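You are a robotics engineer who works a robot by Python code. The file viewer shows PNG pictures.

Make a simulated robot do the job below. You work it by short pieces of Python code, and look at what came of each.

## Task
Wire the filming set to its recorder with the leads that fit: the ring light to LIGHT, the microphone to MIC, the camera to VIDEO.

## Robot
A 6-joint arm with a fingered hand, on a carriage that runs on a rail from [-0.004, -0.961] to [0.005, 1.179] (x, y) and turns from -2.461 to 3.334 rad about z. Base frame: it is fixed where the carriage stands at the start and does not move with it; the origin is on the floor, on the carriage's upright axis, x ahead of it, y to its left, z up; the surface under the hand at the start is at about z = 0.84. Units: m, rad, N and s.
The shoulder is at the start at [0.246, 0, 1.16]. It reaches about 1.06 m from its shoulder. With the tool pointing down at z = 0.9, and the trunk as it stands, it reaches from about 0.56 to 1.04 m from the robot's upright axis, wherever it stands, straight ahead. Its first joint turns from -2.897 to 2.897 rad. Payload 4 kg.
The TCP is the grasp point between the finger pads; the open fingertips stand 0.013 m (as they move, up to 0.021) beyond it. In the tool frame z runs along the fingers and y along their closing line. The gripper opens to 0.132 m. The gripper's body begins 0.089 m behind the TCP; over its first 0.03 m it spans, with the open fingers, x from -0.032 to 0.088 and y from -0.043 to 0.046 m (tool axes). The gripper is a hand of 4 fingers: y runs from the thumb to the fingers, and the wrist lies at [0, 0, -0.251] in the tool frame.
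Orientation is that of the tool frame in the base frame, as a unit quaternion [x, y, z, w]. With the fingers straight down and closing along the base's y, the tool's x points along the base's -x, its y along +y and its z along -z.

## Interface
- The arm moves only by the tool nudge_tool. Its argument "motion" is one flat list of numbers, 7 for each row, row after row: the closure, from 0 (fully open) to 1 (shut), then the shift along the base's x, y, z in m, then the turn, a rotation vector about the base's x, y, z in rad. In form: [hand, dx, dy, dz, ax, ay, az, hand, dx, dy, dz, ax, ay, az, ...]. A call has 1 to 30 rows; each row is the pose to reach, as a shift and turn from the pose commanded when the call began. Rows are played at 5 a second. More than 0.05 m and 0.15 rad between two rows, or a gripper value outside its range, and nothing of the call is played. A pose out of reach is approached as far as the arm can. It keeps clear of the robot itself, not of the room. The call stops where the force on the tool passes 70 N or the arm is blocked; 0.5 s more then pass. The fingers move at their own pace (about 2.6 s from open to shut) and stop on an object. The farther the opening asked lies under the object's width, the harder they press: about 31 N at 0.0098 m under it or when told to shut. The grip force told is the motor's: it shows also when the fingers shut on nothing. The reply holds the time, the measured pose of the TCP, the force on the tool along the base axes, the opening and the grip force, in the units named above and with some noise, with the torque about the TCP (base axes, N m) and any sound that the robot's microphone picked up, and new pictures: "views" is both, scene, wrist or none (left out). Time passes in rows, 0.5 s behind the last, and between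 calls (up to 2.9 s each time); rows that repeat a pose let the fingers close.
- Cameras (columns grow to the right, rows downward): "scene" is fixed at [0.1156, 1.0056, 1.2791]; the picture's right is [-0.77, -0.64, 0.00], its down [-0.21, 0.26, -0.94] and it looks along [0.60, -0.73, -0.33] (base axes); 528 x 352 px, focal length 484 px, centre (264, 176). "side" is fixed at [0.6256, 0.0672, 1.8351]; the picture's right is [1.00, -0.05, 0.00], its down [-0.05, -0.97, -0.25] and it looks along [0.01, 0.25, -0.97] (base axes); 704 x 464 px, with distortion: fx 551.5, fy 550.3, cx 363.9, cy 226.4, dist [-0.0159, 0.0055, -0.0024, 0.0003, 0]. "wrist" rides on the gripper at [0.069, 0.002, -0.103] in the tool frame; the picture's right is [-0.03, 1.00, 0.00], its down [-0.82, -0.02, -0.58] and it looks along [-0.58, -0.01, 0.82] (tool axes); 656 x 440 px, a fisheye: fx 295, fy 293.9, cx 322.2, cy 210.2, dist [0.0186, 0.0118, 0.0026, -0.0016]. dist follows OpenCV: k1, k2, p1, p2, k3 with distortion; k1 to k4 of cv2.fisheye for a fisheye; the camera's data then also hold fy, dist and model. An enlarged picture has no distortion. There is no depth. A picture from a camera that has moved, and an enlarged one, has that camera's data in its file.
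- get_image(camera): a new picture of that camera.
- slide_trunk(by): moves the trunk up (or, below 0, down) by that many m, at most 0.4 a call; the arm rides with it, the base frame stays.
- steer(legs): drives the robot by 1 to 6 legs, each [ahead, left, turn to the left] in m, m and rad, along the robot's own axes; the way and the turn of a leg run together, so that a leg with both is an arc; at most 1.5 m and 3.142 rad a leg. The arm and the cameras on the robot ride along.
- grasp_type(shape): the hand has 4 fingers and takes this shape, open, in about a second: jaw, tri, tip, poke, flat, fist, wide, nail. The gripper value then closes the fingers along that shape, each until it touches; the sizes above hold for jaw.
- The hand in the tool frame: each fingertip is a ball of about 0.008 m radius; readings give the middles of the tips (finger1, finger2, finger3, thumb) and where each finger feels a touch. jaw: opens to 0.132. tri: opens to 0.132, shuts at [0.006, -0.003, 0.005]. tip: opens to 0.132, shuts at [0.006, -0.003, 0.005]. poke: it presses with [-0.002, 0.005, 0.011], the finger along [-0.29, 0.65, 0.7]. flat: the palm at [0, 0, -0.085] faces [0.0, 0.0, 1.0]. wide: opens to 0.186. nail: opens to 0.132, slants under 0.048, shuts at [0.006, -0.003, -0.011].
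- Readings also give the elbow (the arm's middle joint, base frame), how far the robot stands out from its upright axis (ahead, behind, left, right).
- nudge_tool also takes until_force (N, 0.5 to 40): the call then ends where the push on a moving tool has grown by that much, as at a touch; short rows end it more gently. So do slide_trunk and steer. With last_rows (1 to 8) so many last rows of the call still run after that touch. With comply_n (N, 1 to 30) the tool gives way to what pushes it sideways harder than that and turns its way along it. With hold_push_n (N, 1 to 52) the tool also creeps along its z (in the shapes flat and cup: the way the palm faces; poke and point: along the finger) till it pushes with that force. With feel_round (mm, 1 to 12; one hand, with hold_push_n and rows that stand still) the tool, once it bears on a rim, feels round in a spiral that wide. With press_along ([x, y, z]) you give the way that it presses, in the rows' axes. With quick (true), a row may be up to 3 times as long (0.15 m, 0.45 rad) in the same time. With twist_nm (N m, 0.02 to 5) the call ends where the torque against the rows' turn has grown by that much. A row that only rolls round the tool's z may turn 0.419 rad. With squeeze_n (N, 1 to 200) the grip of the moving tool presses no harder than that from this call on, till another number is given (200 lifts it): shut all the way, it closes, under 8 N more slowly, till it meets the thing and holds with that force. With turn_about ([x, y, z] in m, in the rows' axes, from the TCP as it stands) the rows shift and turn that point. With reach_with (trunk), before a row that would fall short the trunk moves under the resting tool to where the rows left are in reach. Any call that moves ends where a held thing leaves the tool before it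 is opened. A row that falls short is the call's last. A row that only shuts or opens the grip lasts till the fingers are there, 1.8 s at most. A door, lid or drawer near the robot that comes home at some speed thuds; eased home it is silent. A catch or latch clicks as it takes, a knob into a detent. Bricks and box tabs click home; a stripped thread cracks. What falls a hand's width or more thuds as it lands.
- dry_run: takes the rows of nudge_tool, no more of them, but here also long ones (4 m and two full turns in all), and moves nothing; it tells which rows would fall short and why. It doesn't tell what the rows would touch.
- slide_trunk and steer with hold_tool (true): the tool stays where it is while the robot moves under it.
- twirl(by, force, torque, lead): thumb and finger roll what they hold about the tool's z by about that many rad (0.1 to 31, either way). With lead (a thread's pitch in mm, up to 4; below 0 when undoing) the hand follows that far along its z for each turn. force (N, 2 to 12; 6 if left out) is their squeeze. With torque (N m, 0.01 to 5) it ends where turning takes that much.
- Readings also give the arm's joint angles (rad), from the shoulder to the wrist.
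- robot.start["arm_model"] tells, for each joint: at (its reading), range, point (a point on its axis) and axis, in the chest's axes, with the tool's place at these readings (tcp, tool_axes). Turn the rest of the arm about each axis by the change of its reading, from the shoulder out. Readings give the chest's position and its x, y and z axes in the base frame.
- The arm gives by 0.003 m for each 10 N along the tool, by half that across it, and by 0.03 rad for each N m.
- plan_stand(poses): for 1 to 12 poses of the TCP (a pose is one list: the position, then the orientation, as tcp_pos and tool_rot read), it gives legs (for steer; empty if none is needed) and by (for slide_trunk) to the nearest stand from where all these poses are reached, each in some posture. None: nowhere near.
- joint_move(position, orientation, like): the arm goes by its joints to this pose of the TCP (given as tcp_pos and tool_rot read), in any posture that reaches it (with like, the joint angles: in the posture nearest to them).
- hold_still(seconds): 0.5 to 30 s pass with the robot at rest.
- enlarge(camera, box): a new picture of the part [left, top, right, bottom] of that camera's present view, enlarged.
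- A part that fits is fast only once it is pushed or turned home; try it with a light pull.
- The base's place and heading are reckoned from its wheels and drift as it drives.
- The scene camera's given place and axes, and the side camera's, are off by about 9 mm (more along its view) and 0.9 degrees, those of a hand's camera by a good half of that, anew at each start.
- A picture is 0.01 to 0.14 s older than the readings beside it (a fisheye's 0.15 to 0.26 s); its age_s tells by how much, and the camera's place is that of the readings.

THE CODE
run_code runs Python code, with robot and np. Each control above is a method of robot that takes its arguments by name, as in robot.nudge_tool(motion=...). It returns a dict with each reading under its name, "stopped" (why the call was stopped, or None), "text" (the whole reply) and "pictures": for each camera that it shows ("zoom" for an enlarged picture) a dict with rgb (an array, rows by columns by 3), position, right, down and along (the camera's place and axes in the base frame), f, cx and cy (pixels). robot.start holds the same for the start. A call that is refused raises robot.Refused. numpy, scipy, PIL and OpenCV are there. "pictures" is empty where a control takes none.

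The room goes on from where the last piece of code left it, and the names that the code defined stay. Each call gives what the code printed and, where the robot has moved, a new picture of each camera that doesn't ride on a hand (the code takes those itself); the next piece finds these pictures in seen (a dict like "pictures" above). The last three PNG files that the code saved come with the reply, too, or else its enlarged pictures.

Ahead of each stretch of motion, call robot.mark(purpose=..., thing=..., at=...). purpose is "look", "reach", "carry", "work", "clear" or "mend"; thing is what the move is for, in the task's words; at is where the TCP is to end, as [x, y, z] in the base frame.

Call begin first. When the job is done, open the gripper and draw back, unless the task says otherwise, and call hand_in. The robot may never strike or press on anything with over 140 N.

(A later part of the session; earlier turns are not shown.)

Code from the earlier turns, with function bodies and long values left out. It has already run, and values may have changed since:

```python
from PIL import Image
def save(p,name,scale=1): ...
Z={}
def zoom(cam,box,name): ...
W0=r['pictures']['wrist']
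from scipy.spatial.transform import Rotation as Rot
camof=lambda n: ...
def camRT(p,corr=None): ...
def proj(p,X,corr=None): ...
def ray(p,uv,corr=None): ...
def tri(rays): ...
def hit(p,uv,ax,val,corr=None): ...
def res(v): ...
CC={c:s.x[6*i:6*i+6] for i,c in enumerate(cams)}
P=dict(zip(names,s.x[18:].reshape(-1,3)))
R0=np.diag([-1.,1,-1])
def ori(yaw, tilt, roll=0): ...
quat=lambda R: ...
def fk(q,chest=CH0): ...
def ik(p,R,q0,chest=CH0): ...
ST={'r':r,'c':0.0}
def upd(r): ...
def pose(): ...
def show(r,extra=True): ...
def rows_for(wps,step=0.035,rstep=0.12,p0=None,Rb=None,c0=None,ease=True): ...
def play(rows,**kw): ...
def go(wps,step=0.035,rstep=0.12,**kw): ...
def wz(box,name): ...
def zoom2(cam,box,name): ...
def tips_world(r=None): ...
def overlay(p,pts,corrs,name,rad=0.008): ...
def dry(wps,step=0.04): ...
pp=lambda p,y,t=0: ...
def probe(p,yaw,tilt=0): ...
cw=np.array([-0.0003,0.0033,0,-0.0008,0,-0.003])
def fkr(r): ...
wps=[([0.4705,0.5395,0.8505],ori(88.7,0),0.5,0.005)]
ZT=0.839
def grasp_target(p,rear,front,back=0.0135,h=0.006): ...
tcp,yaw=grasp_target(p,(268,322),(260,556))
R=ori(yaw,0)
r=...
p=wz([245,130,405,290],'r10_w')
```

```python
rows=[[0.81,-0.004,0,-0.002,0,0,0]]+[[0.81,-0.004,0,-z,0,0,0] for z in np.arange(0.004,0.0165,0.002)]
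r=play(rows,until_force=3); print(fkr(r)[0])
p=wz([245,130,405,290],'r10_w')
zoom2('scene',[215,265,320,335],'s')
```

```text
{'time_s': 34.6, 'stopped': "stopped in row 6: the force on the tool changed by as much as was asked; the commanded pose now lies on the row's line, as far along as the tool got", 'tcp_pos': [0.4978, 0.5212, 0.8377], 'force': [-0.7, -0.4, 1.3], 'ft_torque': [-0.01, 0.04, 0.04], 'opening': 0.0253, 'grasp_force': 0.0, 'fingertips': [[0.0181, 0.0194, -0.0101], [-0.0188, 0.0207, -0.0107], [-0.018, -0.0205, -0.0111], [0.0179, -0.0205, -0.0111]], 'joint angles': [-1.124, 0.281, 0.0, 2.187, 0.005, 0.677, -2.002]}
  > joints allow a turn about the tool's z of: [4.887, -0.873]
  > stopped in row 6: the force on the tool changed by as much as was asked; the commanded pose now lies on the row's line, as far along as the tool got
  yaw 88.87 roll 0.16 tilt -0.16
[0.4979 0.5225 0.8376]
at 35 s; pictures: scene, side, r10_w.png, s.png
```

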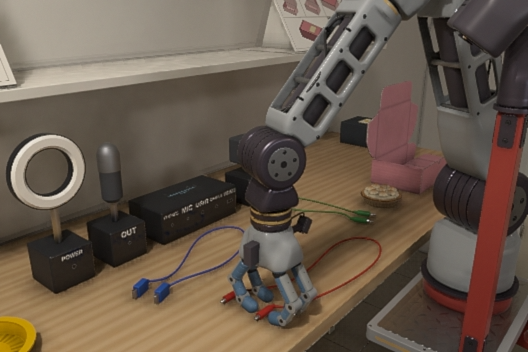

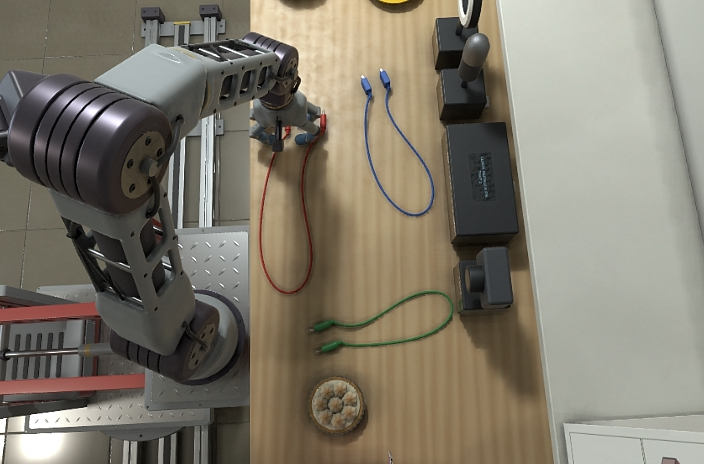

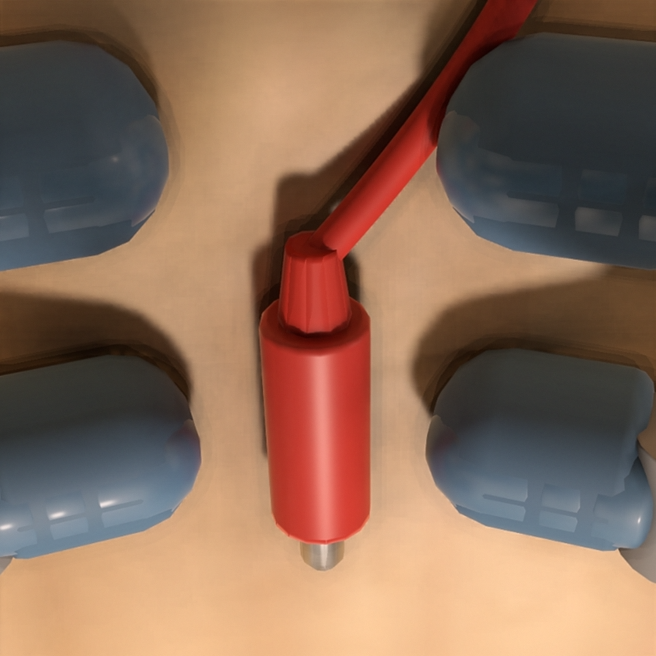

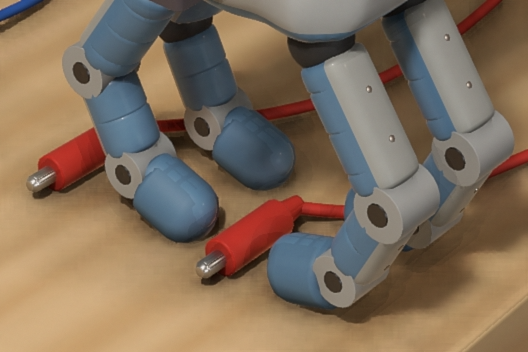

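```python
r=play([[1.0,0,0,0,0,0,0]]*8,squeeze_n=5,hold_push_n=3); print(fkr(r)[0])
p=wz([245,130,405,290],'r11_w')
zoom2('scene',[215,265,320,335],'s')
```

```text
{'time_s': 37.7, 'stopped': None, 'tcp_pos': [0.4977, 0.5213, 0.8377], 'force': [-0.2, -0.4, 3.3], 'ft_torque': [0.03, 0.03, 0.0], 'opening': 0.0023, 'grasp_force': 4.7, 'fingertips': [[0.0183, 0.0051, -0.0105], [-0.0186, 0.0109, -0.0107], [-0.0179, -0.0123, -0.011], [0.0181, -0.0087, -0.0101]], 'joint angles': [-1.124, 0.279, 0.0, 2.189, 0.005, 0.675, -2.0]}
  > mean force: [-0.52, -0.07, 2.35]
  > touch: [[0.0184, 0.0062, -0.0041], [-0.0207, 0.0061, -0.0091], [-0.0172, -0.0073, -0.0091], -]
  > joints allow a turn about the tool's z of: [4.887, -0.873]
  yaw 88.87 roll 0.16 tilt -0.00
[0.4977 0.5222 0.838 ]
at 39 s; pictures: scene, side, r11_w.png, s.png
```

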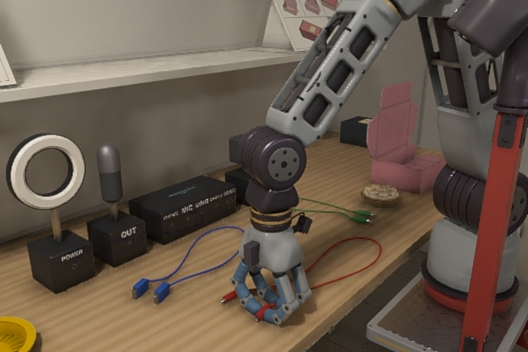

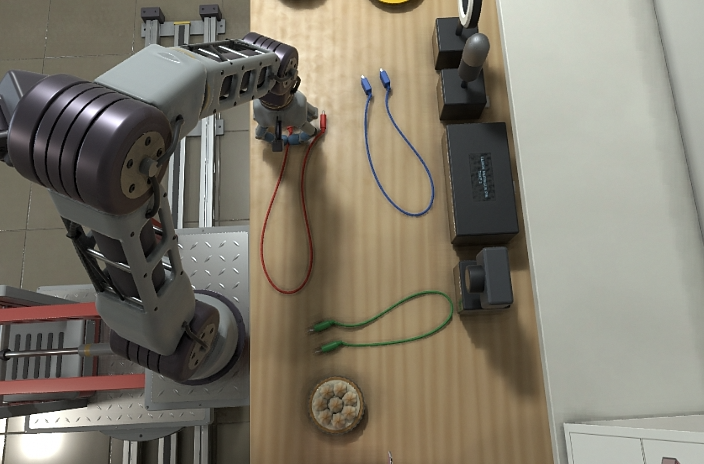

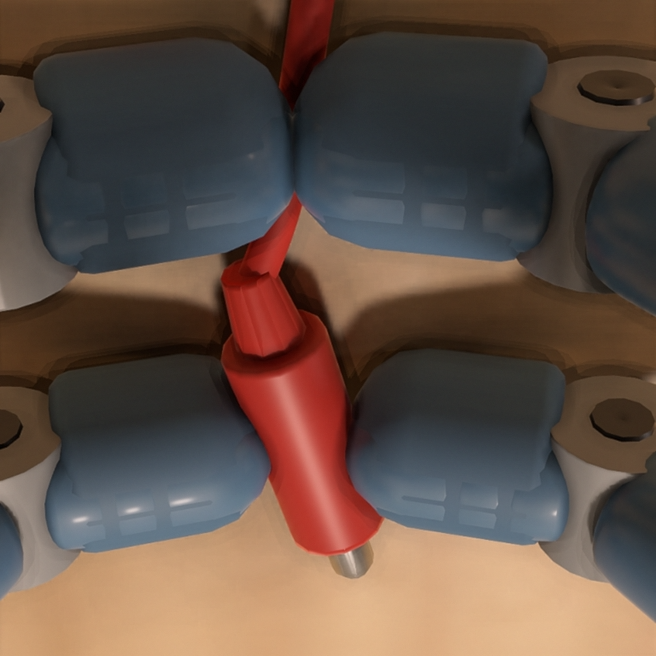

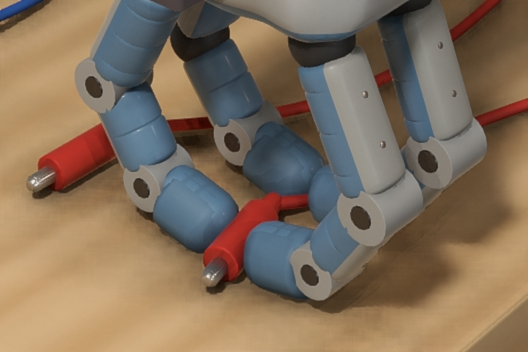

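```python
p=Z['r11_w']
for nm,uv,h in [('tail',(250,280),.006),('rear',(275,345),.006),('front',(338,527),.006),('tip',(353,562),.006),('c1',(283,222),.004),('c2',(305,60),.002),('c3',(313,0),.002)]: print(nm,hit(p,uv,2,ZT+h,cw))
r=robot.get_image(camera='wrist'); W=r['pictures']['wrist']; save(W,'w.png',1.5)
```

```text
tail [0.5036 0.521  0.845 ]
rear [0.5015 0.5294 0.845 ]
front [0.4957 0.5569 0.845 ]
tip [0.494  0.5631 0.845 ]
c1 [0.4999 0.5154 0.843 ]
c2 [0.4968 0.499  0.841 ]
c3 [0.4958 0.4933 0.841 ]
at 43 s; pictures: w.png
```

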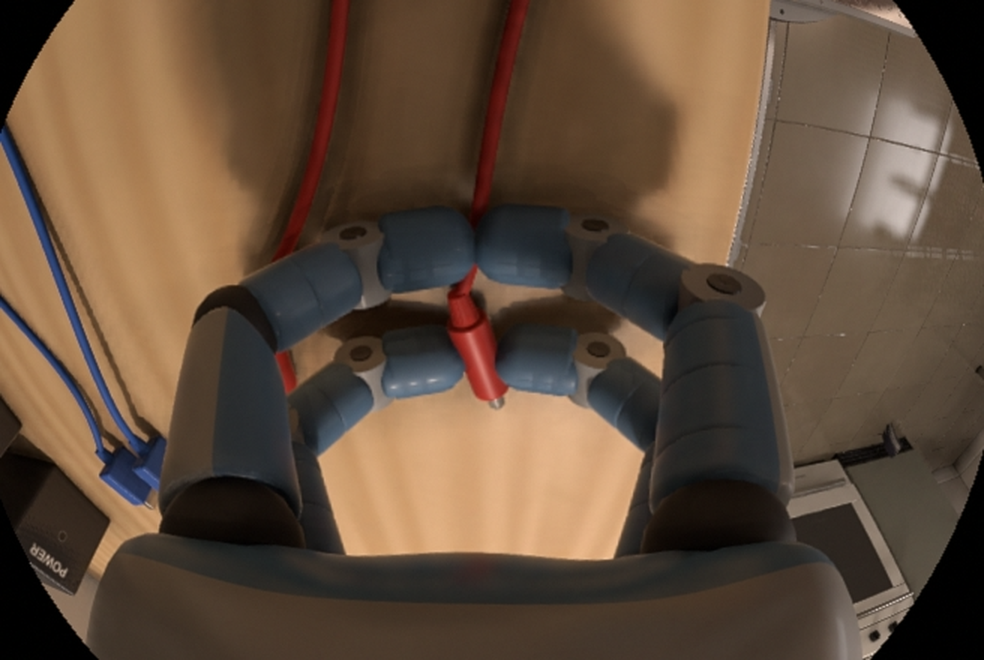

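```python
da=np.radians(-15)
rows=[[0.83,0,0,0.0012,0,0,0]]*3+[[0.83,0.0068*s,0.0042*s,0.0015,0,0,da*s] for s in (0.25,0.5,0.75,1.0,1.0)]
r=play(rows); print(fkr(r)[0])
p=wz([245,130,405,290],'r12_w')
```

```text
{'time_s': 47.9, 'stopped': None, 'tcp_pos': [0.5048, 0.5266, 0.8376], 'force': [0.6, -0.8, 0.3], 'ft_torque': [0.02, 0.02, 0.01], 'opening': 0.0229, 'grasp_force': 0.1, 'fingertips': [[0.0185, 0.019, -0.0105], [-0.0181, 0.0183, -0.011], [-0.0172, -0.0195, -0.0109], [0.018, -0.0189, -0.0107]], 'joint angles': [-1.115, 0.293, 0.0, 2.166, 0.003, 0.682, -1.749]}
  > joints allow a turn about the tool's z of: [4.712, -1.222]
  yaw 73.90 roll 0.16 tilt -0.02
[0.5053 0.528  0.8381]
at 48 s; pictures: scene, side, r12_w.png
```

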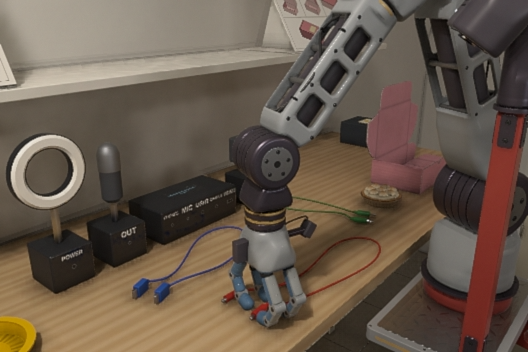

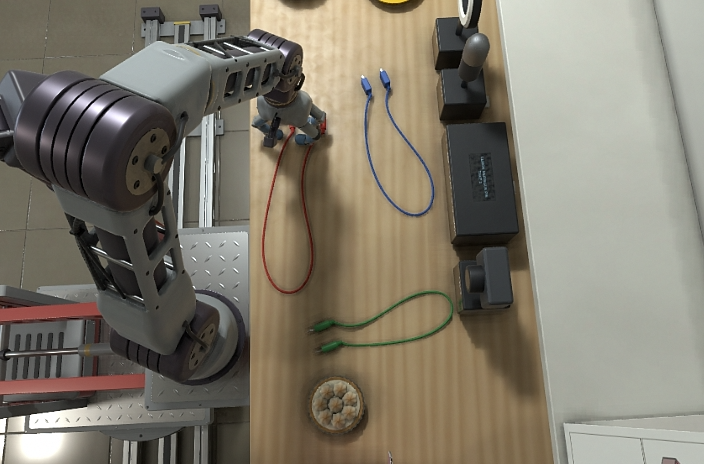

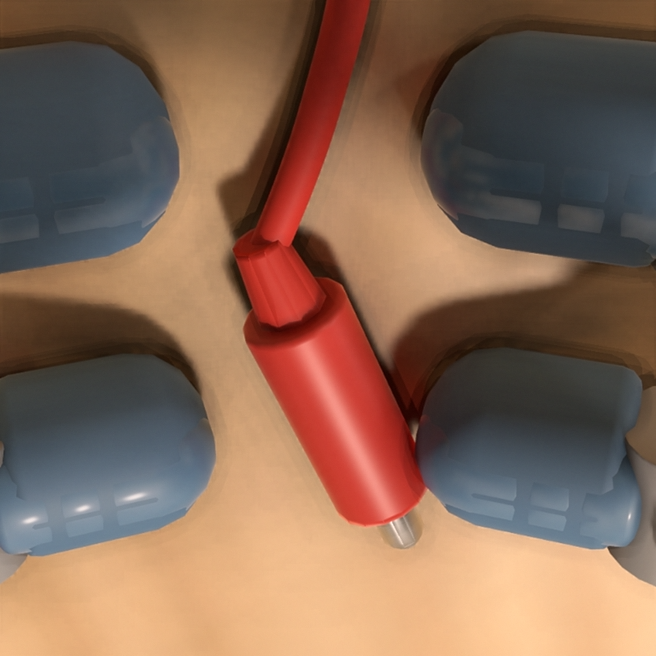

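```python
p=Z['r12_w']
a=hit(p,(293,315),2,ZT+.006,cw);b=hit(p,(383,497),2,ZT+.006,cw);d=(b-a)/np.linalg.norm(b-a);py=np.degrees(np.arctan2(d[1],d[0]));print(a,b,py)
hy=py-5; g=b-d*0.013; tcp=g-0.018*np.array([np.cos(np.radians(hy)),np.sin(np.radians(hy)),0]); print(tcp)
p0,_=pose(); R=ori(hy,0)
r=go([([tcp[0],tcp[1],p0[2]],R,0.83,0.002),([tcp[0],tcp[1],p0[2]-0.0012],R,0.83,0.001)],rstep=0.08)
p=wz([245,130,405,290],'r12_w')
```

```text
[0.5074 0.5296 0.845 ] [0.5054 0.5578 0.845 ] 94.13428561745863
[0.506  0.5269 0.845 ]
{'time_s': 49.4, 'stopped': None, 'tcp_pos': [0.505, 0.5259, 0.838], 'force': [-0.8, 0.2, 2.9], 'ft_torque': [0.01, -0.02, 0.01], 'opening': 0.0229, 'grasp_force': 0.0, 'fingertips': [[0.0185, 0.019, -0.0105], [-0.0181, 0.0183, -0.011], [-0.0172, -0.0195, -0.0109], [0.018, -0.0189, -0.0107]], 'joint angles': [-1.112, 0.295, 0.0, 2.168, 0.003, 0.681, -2.014]}
  > touch: [[0.0176, 0.0161, -0.0031], [-0.02, 0.0171, -0.003], [-0.0176, -0.0192, -0.0034], [0.0182, -0.0193, -0.0034]]
  > joints allow a turn about the tool's z of: [4.887, -0.873]
  yaw 88.87 roll 0.00 tilt -0.00
at 49 s; pictures: scene, side, r12_w.png
```

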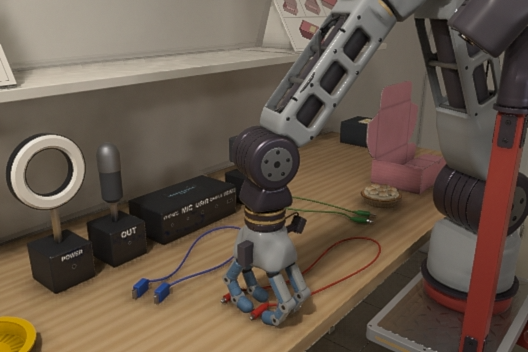

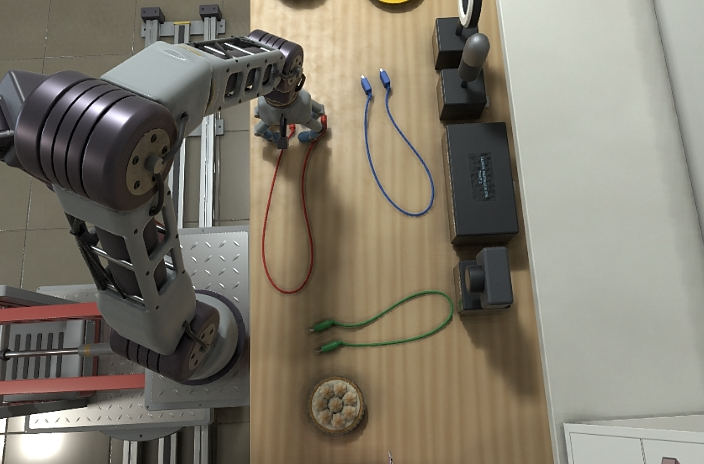

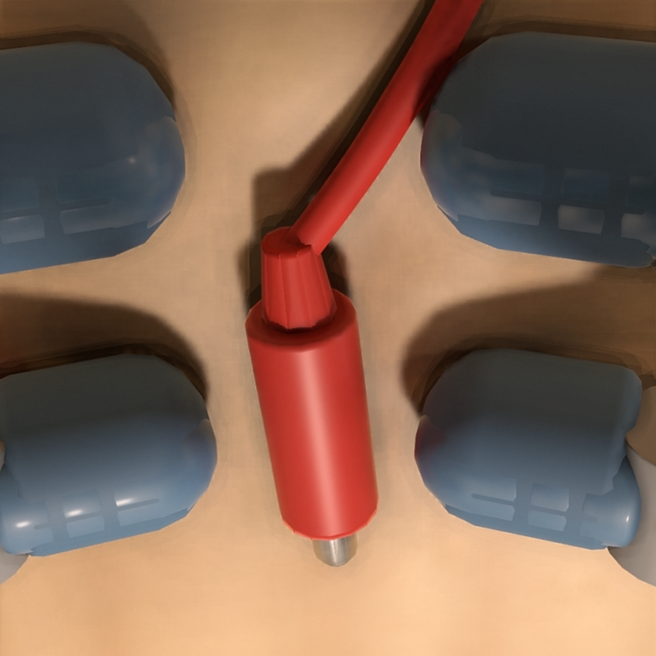

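```python
ZT=0.8412
r=play([[0.955,0,0,0,0,0,0]]*6,squeeze_n=6,hold_push_n=3); print(fkr(r)[0])
p=wz([245,130,405,290],'r13_w')
zoom2('scene',[215,265,320,335],'s')
```

```text
{'time_s': 51.0, 'stopped': 'stopped in row 6: the held thing left the tool; the commanded pose is now the measured one', 'tcp_pos': [0.5051, 0.526, 0.8378], 'force': [-0.5, -0.5, 0.9], 'ft_torque': [0.07, 0.0, -0.01], 'opening': 0.0064, 'grasp_force': 5.9, 'fingertips': [[0.0183, 0.0072, -0.013], [-0.0172, 0.0111, -0.0109], [-0.0172, -0.0126, -0.011], [0.0183, -0.0099, -0.0127]], 'joint angles': [-1.112, 0.295, 0.0, 2.168, 0.003, 0.679, -2.014]}
  > mean force: [-0.03, 0.18, 2.88]
  > touch: [-, [-0.0192, 0.0062, -0.0102], [-0.0167, -0.0068, -0.0081], -]
  > joints allow a turn about the tool's z of: [4.887, -0.873]
  > stopped in row 6: the held thing left the tool; the commanded pose is now the measured one
  yaw 88.87 roll 0.00 tilt -0.00
[0.5062 0.5269 0.8367]
at 52 s; pictures: scene, side, r13_w.png, s.png
```

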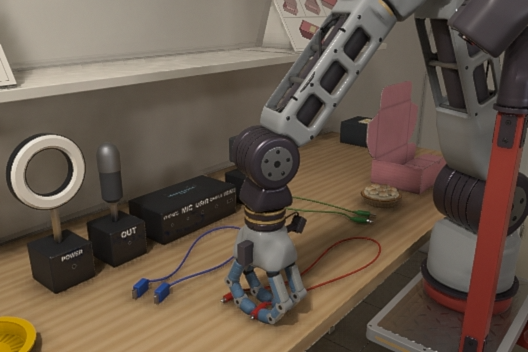

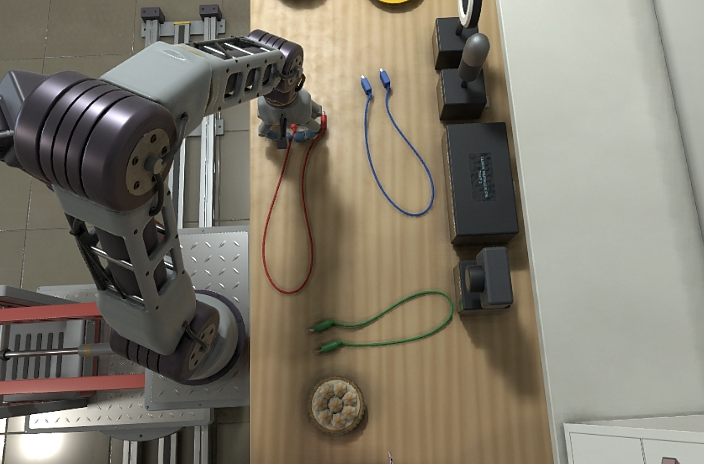

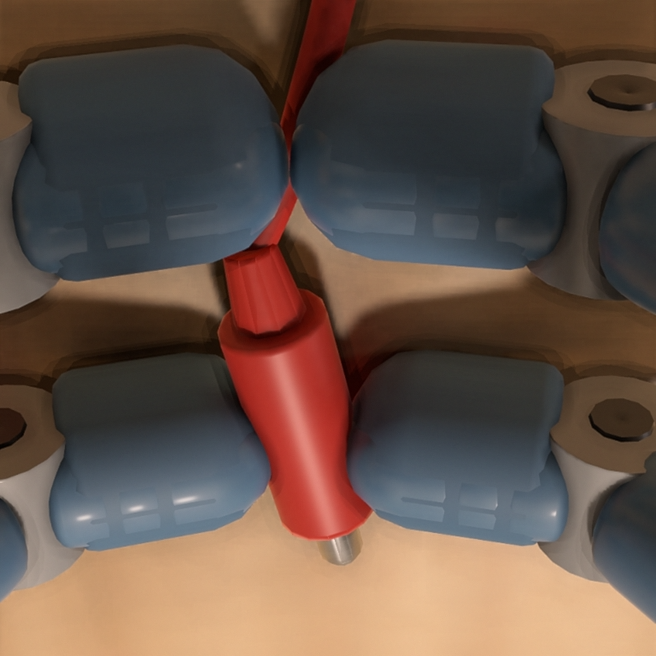

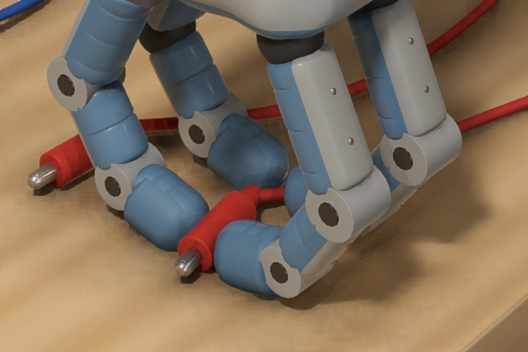

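```python
robot.mark(purpose='carry',thing='ring light lead (red), first plug to POWER',at=[0.74,0.672,0.87])
r=play([[1.0,0,0,z,0,0,0] for z in (0.003,0.008,0.016,0.024,0.032,0.04)],squeeze_n=6); print(fkr(r)[0])
p=wz([245,130,405,290],'r14_w')
zoom2('scene',[215,240,320,320],'s')
```

```text
{'time_s': 53.1, 'stopped': None, 'tcp_pos': [0.505, 0.5262, 0.8752], 'force': [-0.2, -0.2, -0.3], 'ft_torque': [0.0, 0.02, 0.01], 'opening': 0.0002, 'grasp_force': 6.1, 'fingertips': [[0.0176, 0.0055, -0.0084], [-0.0172, 0.0111, -0.0109], [-0.0172, -0.0126, -0.011], [0.0175, -0.008, -0.0104]], 'joint angles': [-1.114, 0.229, 0.0, 2.131, 0.003, 0.782, -2.012]}
  > touch: [-, [-0.0198, 0.0059, -0.0099], [-0.0175, -0.0056, -0.0093], -]
  > joints allow a turn about the tool's z of: [4.887, -0.873]
  yaw 88.87 roll 0.00 tilt -0.00
[0.5052 0.527  0.8755]
at 53 s; pictures: scene, side, r14_w.png, s.png
```

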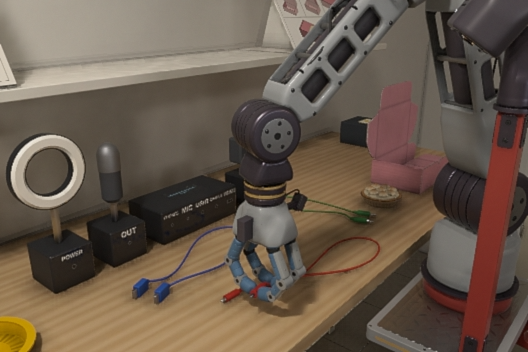

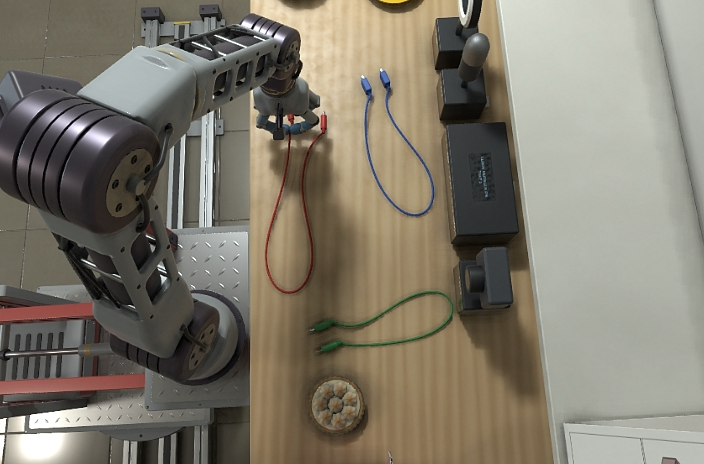

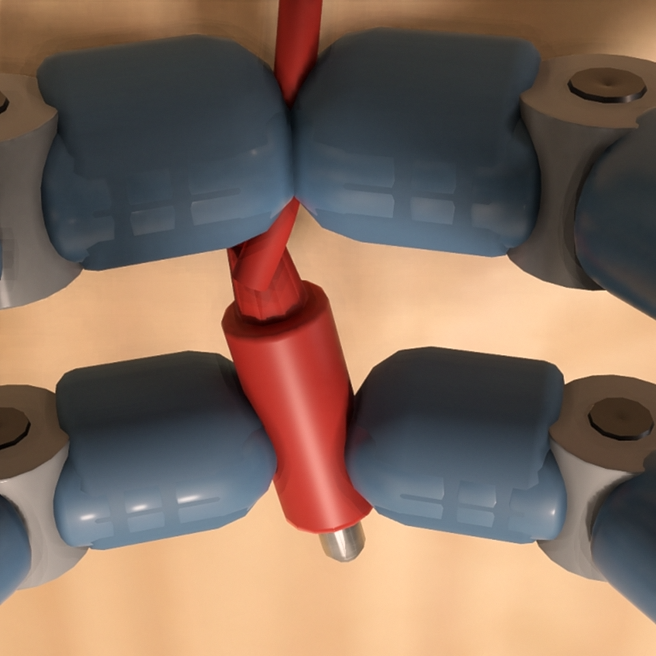

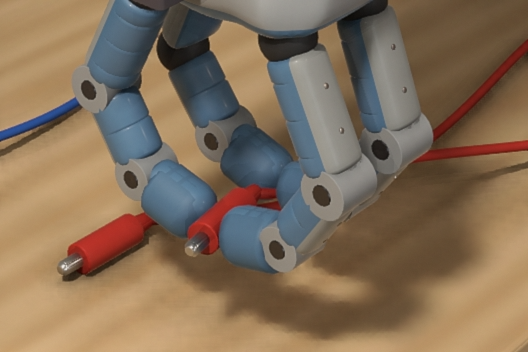

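```python
p=wz([285,170,365,280],'r15_w')
zoom2('scene',[240,275,285,305],'s')
for nm,uv,z in [('canister base',(1160/2,120/2),0.8412),('canister rim near',(1148/2,120/2),0.95),('strainer',(1078/2,318/2),0.845),('strainer edge',(1035/2,320/2),0.86)]: print(nm,hit(W0,uv,2,z,cw))
```

```text
canister base [0.5272 0.8954 0.8412]
canister rim near [0.5306 0.7719 0.95  ]
strainer [0.7229 0.8544 0.845 ]
strainer edge [0.7208 0.7904 0.86  ]
at 53 s; pictures: r15_w.png, s.png
```

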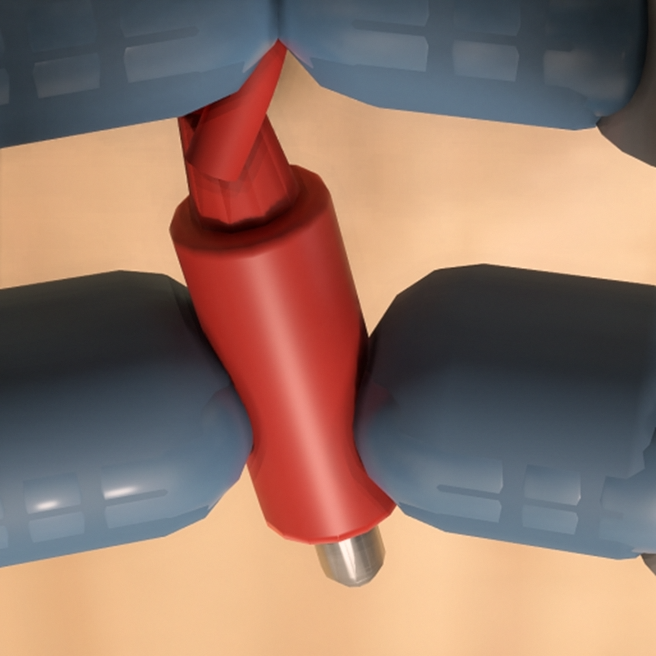

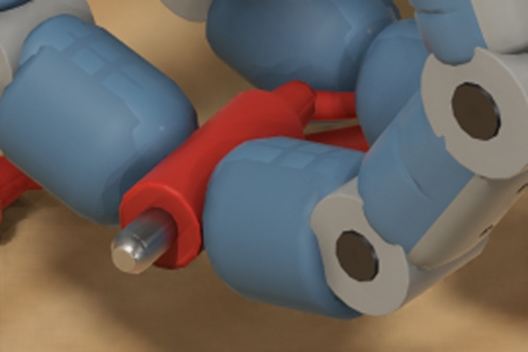

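```python
from scipy.interpolate import PchipInterpolator
def spline_rows(pts,n=None,vmax=0.035,c=None,wmax=0.12):
    """pts: list of (x,y,z,yaw,tilt,roll,closure); smooth eased path from the present pose"""
    p0,Rb=pose(); e=Rot.from_matrix(Rb@R0.T).as_euler('ZXY',degrees=True)
    y0=e[0]+360*np.round((pts[0][3]-e[0])/360)
    A=np.array([[*p0,y0,-e[2],e[1],ST['c']]]+[list(p) for p in pts],float)
    d=np.maximum(np.linalg.norm(np.diff(A[:,:3],axis=0),axis=1)/vmax,np.radians(np.linalg.norm(np.diff(A[:,3:6],axis=0),axis=1))/wmax); d=np.maximum(d,0.3)
    s=np.r_[0,np.cumsum(d)]; f=PchipInterpolator(s,A,axis=0)
    n=n or min(30,int(np.ceil(s[-1]))+3)
    u=np.arange(1,n+1); w=np.minimum(1,np.minimum(u,n+1-u)/2.5); u=np.cumsum(w)/w.sum()*s[-1]
    rows=[]
    for a in f(u):
        rows.append([float(np.clip(a[6],0,1)),*(a[:3]-p0),*Rot.from_matrix(ori(a[3],a[4],a[5])@Rb.T).as_rotvec()])
    return rows
def dryrows(rows):
    t=robot.dry_run(motion=[float(x) for row in rows for x in row])['text']; print(t.split('\n')[0]); return t.startswith('every row')
rows=spline_rows([(0.52,0.59,0.97,70,0,0,1),(0.555,0.67,1.06,35,0,0,1),(0.63,0.69,0.99,0,0,0,1),(0.705,0.677,0.885,-12,0,0,1)],vmax=0.028)
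print(len(rows))
if dryrows(rows):
    r=play(rows)
    r=robot.get_image(camera='wrist'); W=r['pictures']['wrist']; save(W,'w.png',1.5)
```

```text
22
would fall short: row 11, 12, 13, 14 (row 11: the arm would meet the robot's body; short by 0.01 m and 0.105 rad; another posture of the arm reaches the last pose; with reach_with the robot looks for a place from which the rows are in reach)
at 53 s; pictures: scene, side
```

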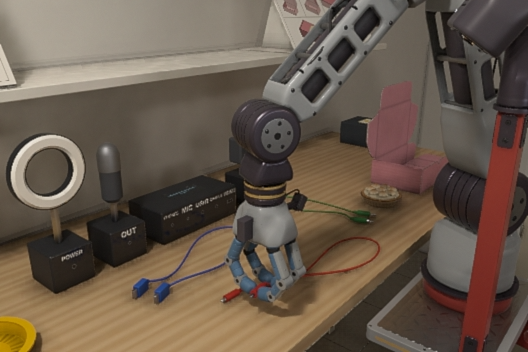

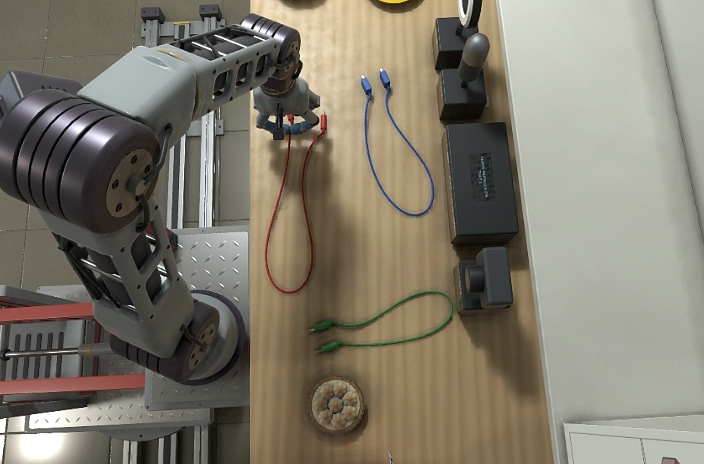

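```python
cands=[[(0.53,0.59,0.97,70,0,0,1),(0.58,0.665,1.05,35,0,0,1),(0.64,0.685,0.98,0,0,0,1),(0.705,0.677,0.885,-12,0,0,1)],
[(0.53,0.59,0.96,70,0,0,1),(0.575,0.665,1.02,35,0,0,1),(0.64,0.685,0.97,0,0,0,1),(0.705,0.677,0.885,-12,0,0,1)],
[(0.54,0.59,0.96,70,0,0,1),(0.60,0.665,1.02,35,0,0,1),(0.65,0.685,0.97,0,0,0,1),(0.705,0.677,0.885,-12,0,0,1)]]
for c in cands:
    rows=spline_rows(c,vmax=0.028)
    if dryrows(rows):
        r=play(rows)
        r=robot.get_image(camera='wrist'); W=r['pictures']['wrist']; save(W,'w.png',1.5)
        break
```

```text
every row is in reach
{'time_s': 57.9, 'stopped': None, 'tcp_pos': [0.7089, 0.6788, 0.8855], 'force': [-0.1, -0.7, -1.1], 'ft_torque': [0.01, -0.02, -0.02], 'opening': 0.0002, 'grasp_force': 5.5, 'fingertips': [[0.0176, 0.0055, -0.0084], [-0.0172, 0.0111, -0.0109], [-0.0172, -0.0126, -0.011], [0.0175, -0.008, -0.0104]], 'joint angles': [-0.941, 0.707, 0.0, 1.299, -0.002, 1.131, -0.426]}
  > touch: [-, [-0.0197, 0.0061, -0.0088], [-0.0167, -0.0058, -0.0087], -]
  > joints allow a turn about the tool's z of: [3.316, -2.443]
  yaw -11.71 roll 0.37 tilt 0.19
at 58 s; pictures: scene, side, w.png
```

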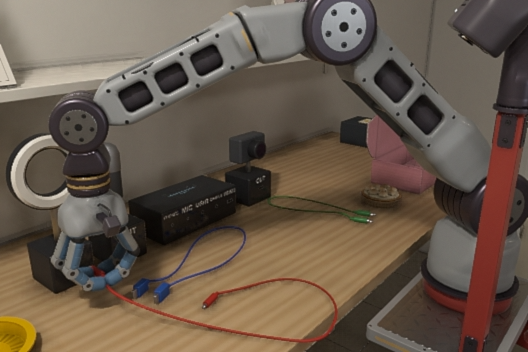

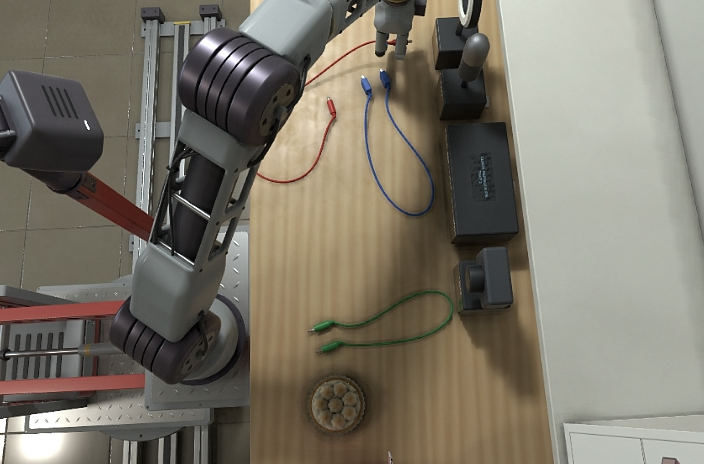

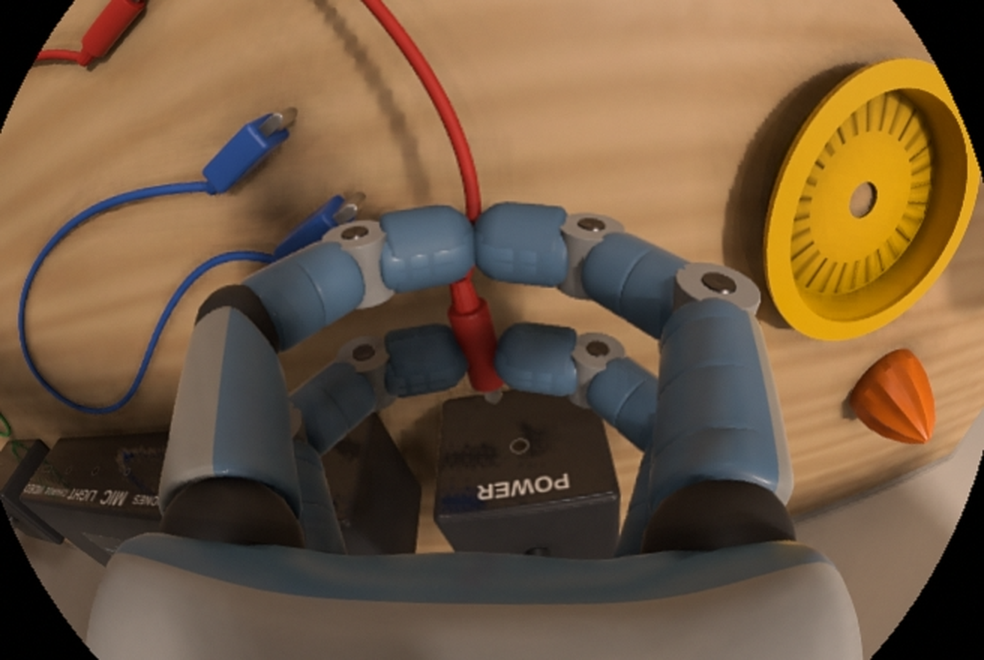

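```python
def bright(name,g=0.6,out=None):
    a=(255*(Z[name]['rgb']/255.)**g).astype(np.uint8); Image.fromarray(a).save((out or name)+'.png')
p=wz([275,190,395,330],'p1_w'); bright('p1_w')
zoom2('scene',[45,235,135,300],'p1_s'); bright('p1_s',0.7)
zoom2('side',[370,5,460,75],'p1_t')
print(p['position'],p['f'],fkr(ST['r'])[0])
```

```text
[0.6405 0.6946 0.989 ] 1288.0 [0.7087 0.6792 0.8845]
at 58 s; pictures: p1_w.png, p1_s.png, p1_t.png
```

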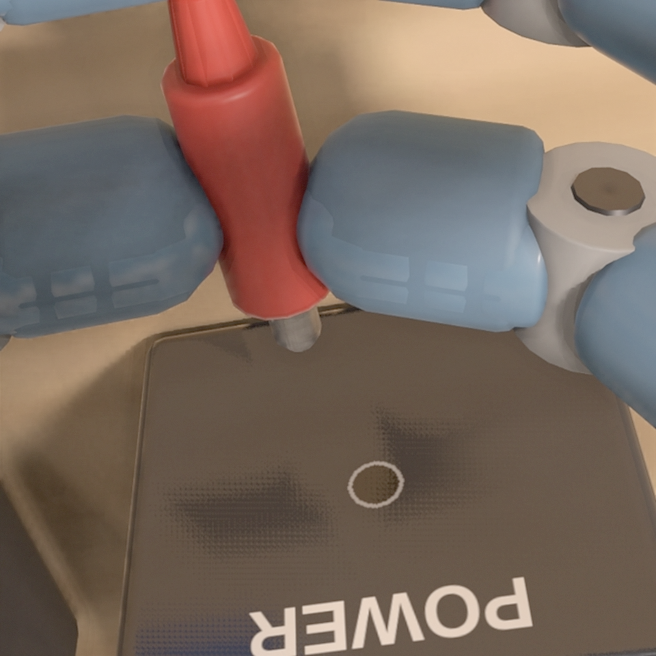

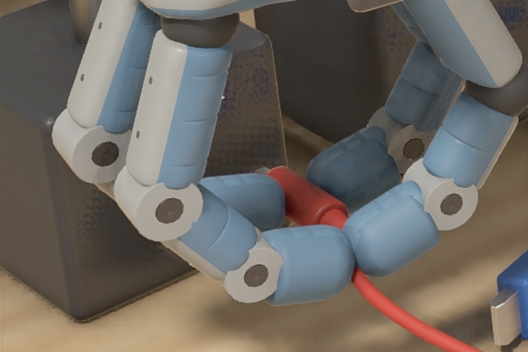

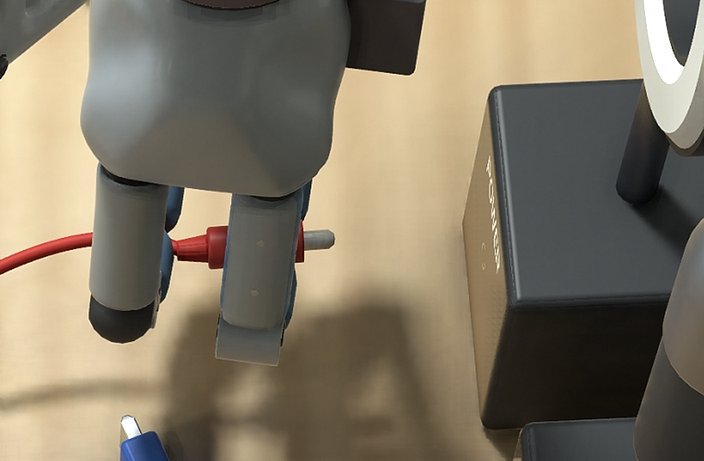

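```python
def corr_of(p): return cw if p.get('cam')=='wrist' else CC[p['cam']]
def anchored(p,uv,uv_port,Pp):
    c=corr_of(p); t,d=ray(p,uv_port,c); v=Pp-t; sh=v-d*(v@d); t2,d2=ray(p,uv,c); return t2+sh,d2
def rel(views,Pp,verbose=True):
    """views: {name:(uv_port,{feat:uv})}"""
    out={}
    feats=set.intersection(*[set(v[1]) for v in views.values()])
    for n,(up,_) in views.items():
        t,d=ray(Z[n],up,corr_of(Z[n])); v=Pp-t; print(n,'anchor shift mm',(1000*(v-d*(v@d))).round(1))
    for f in feats:
        rs=[anchored(Z[n],v[1][f],v[0],Pp) for n,v in views.items()]; X=tri(rs); out[f]=X-Pp
        print(f,(1000*out[f]).round(2),'miss',[round(1000*np.linalg.norm(np.cross(X-t,d)),2) for t,d in rs])
    return out
def axis_angles(a,b):
    d=b-a; return np.degrees(np.arctan2(d[1],d[0])),np.degrees(np.arctan2(d[2],np.hypot(*d[:2]))),1000*np.linalg.norm(d)
zoom2('side',[385,28,420,52],'p1_t2')
zoom2('side',[425,30,450,55],'p1_t3')
t,d=ray(Z['p1_t2'],(0,0),CC['side'])
```

```text
at 58 s; pictures: p1_t2.png, p1_t3.png
```

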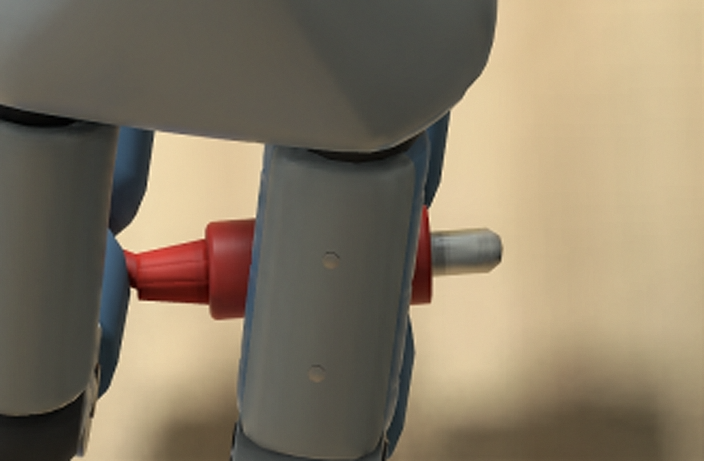

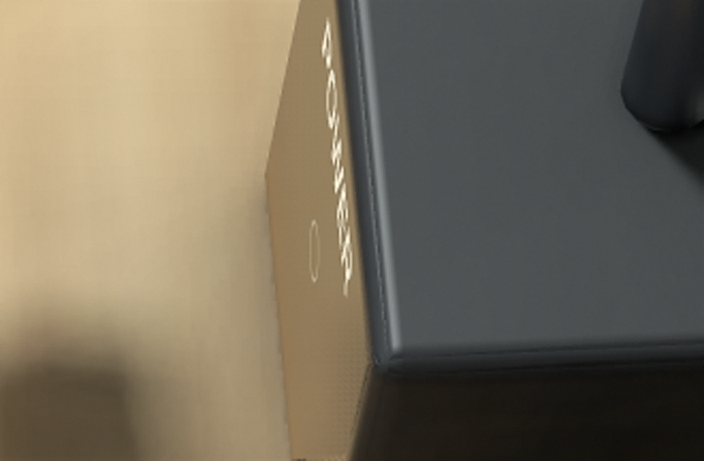

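```python
def conv(a,uv,b):
    t,d=ray(Z[a],uv); return proj(Z[b],t+d)
o=rel({'p1_w':((376,484),dict(tip=(297,343),front=(281,286),rear=(225,72))),
       'p1_t2':(conv('p1_t3',(314.5,251),'p1_t2'),dict(tip=(499,248),front=(428,254),rear=(213,271)))},P['POWER'])
print(axis_angles(o['rear'],o['tip']),axis_angles(o['rear'],o['front']))
p0,Rb=pose()
for k in o: print(k,'tool',(1000*Rb.T@(P['POWER']+o[k]-p0)).round(1))
# face heading from the lower front edge of the base
a=hit(Z['p1_w'],(155,341),2,ZT+0.001,cw);b=hit(Z['p1_w'],(352,309),2,ZT+0.001,cw);print(a,b,np.degrees(np.arctan2(*(b-a)[[1,0]]))-90)
a=hit(Z['p1_t'],(492,90),2,0.911,CC['side']);b=hit(Z['p1_t'],(511,303),2,0.911,CC['side']);print(a,b,np.degrees(np.arctan2(*(a-b)[[1,0]]))-90)
# grey block on the hand, in the tool frame
h=Z['hand2'];ph,Rh=h['tcp']
for u1,u2 in [((150,226),(413,72))]:
    t,d=ray(h,u1,CC['scene']); t2,d2=ray(Z['p1_t'],u2,CC['side'])
    print('block corner',tri([(Rh.T@(t-ph),Rh.T@d),(Rb.T@(t2-p0),Rb.T@d2)]))
```

```text
p1_w anchor shift mm [ 1.1 -3.2  1.9]
p1_t2 anchor shift mm [ 0.2 -0.   0. ]
front [-54.56  -1.55  15.2 ] miss [np.float64(0.2), np.float64(0.2)]
tip [-45.79  -1.56  15.45] miss [np.float64(0.03), np.float64(0.03)]
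rear [-81.29  -1.03  13.15] miss [np.float64(0.35), np.float64(0.35)]
(np.float64(-0.8521370549759959), np.float64(3.6998106549853533), np.float64(35.57520953008388)) (np.float64(-1.0965928359277206), np.float64(4.38444287595984), np.float64(26.819153843791494))
front tool [-29.7  -2.4  -8.6]
tip tool [-38.3  -0.6  -8.8]
rear tool [-3.4 -7.3 -6.6]
[0.7915 0.6406 0.8422] [0.7916 0.6736 0.8422] -0.28110067645407355
[0.7933 0.7053 0.911 ] [0.7926 0.6361 0.911 ] -0.5481456499492765
block corner [-0.0489 -0.0022 -0.1008]
at 58 s; pictures: none, as the robot has not moved
```

```python
def relmove(pts,c=None,step=0.01,**kw):
    """pts: list of (dx,dy,dz[,ax,ay,az]) cumulative, mm and deg"""
    c=ST['c'] if c is None else c; rows=[];prev=np.zeros(6)
    for q in pts:
        st=q[6] if len(q)>6 else step
        q=np.array(list(q[:6])+[0]*(6-len(q[:6])),float); q[:3]/=1000; q[3:]=np.radians(q[3:])
        n=max(1,int(np.ceil(max(np.linalg.norm((q-prev)[:3])/st,np.linalg.norm((q-prev)[3:])/0.06)-1e-9)))
        for i in range(1,n+1): rows.append([c,*(prev+(q-prev)*i/n)])
        prev=q
    r=play(rows,**kw); print('fk',fkr(r)[0]); return r
robot.mark(purpose='work',thing='ring light lead (red), first plug into POWER',at=[0.762,0.68,0.87])
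r=relmove([(26,1.5,-15,0,0,0.3),(40.5,1.5,-15.6,0,0,0.5,0.005)])
p=wz([285,190,385,310],'p2_w'); bright('p2_w')
zoom2('side',[405,30,445,56],'p2_t')
```

```text
{'time_s': 59.7, 'stopped': None, 'tcp_pos': [0.7472, 0.6777, 0.8699], 'force': [-0.1, -0.2, 0.1], 'ft_torque': [0.01, 0.0, 0.0], 'opening': 0.0002, 'grasp_force': 5.7, 'fingertips': [[0.0176, 0.0055, -0.0084], [-0.0172, 0.0111, -0.0109], [-0.0172, -0.0126, -0.011], [0.0175, -0.008, -0.0104]], 'joint angles': [-0.895, 0.778, 0.0, 1.204, -0.002, 1.154, -0.471]}
  > touch: [-, [-0.0194, 0.005, -0.0088], [-0.0169, -0.006, -0.0084], -]
  > joints allow a turn about the tool's z of: [3.491, -2.443]
  yaw -11.71 roll 0.25 tilt 0.20
fk [0.7477 0.6788 0.8706]
at 60 s; pictures: scene, side, p2_w.png, p2_t.png
```

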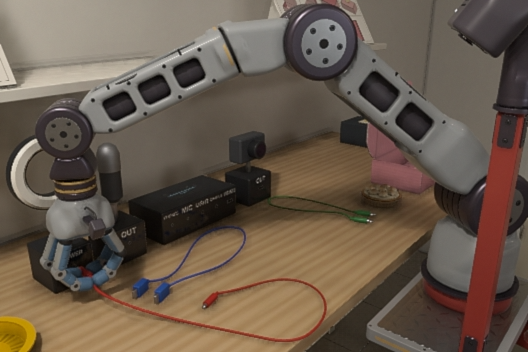

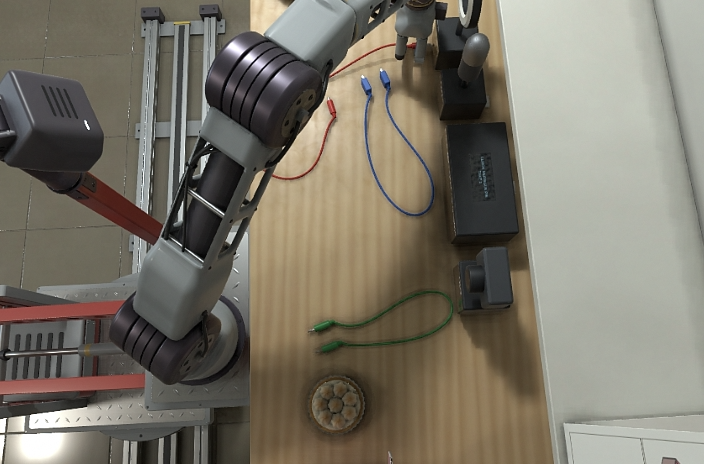

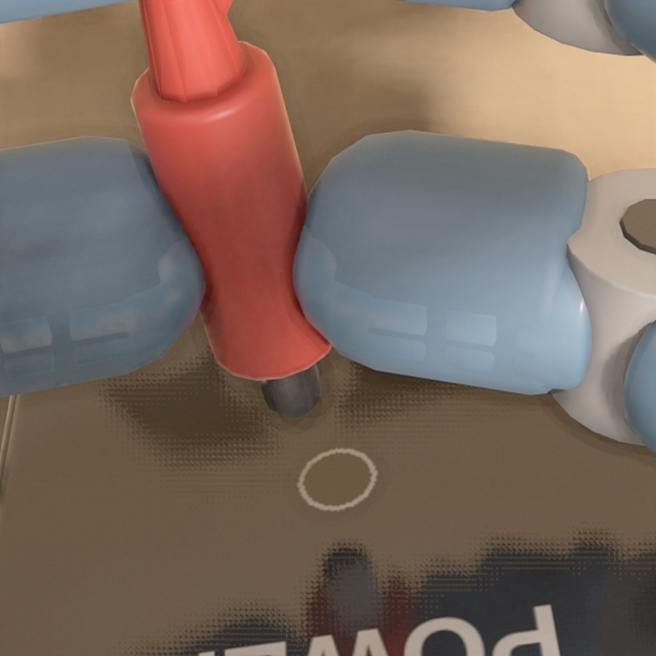

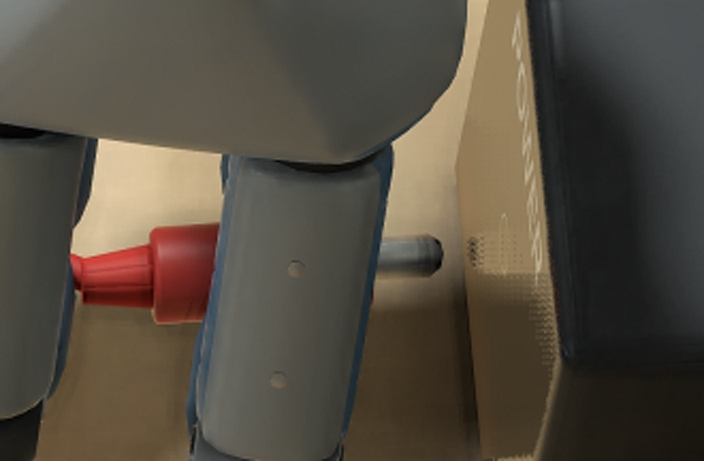

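```python
up=conv('p1_t3',(314.5,251),'p2_t');print(up)
o=rel({'p2_w':((338,479.5),dict(tip=(294,409),rear=(205,82))),
       'p2_t':(up,dict(tip=(440,256),rear=(158,275)))},P['POWER'])
print(axis_angles(o['rear'],o['tip']))
```

```text
[504.6 243.3]
p2_w anchor shift mm [ 0.2 -4.8  1.1]
p2_t anchor shift mm [ 0.2 -0.   0. ]
tip [-8.79 -1.75 -0.52] miss [np.float64(0.77), np.float64(0.77)]
rear [-44.69  -1.31  -2.07] miss [np.float64(0.73), np.float64(0.73)]
(np.float64(-0.7087488708363048), np.float64(2.4773664849134285), np.float64(35.93233850555841))
at 60 s; pictures: none, as the robot has not moved
```

```python
p=wz([305,240,365,300],'p3_w'); bright('p3_w')
zoom2('side',[420,36,444,52],'p3_t')
zoom2('scene',[60,250,110,290],'p3_s'); bright('p3_s',0.6)
print(conv('p1_t3',(314.5,251),'p3_t'),conv('p2_w',(338,479.5),'p3_w'),conv('p2_w',(294,409),'p3_w'),conv('p2_t',(440,256),'p3_t'),conv('lm',(208,234),'p3_s'))
```

```text
[398.3 228.6] [347.2325 410.0544] [277.0528 297.6073] [333.7 241.3] [167.9304 145.0594]
at 60 s; pictures: p3_w.png, p3_t.png, p3_s.png
```

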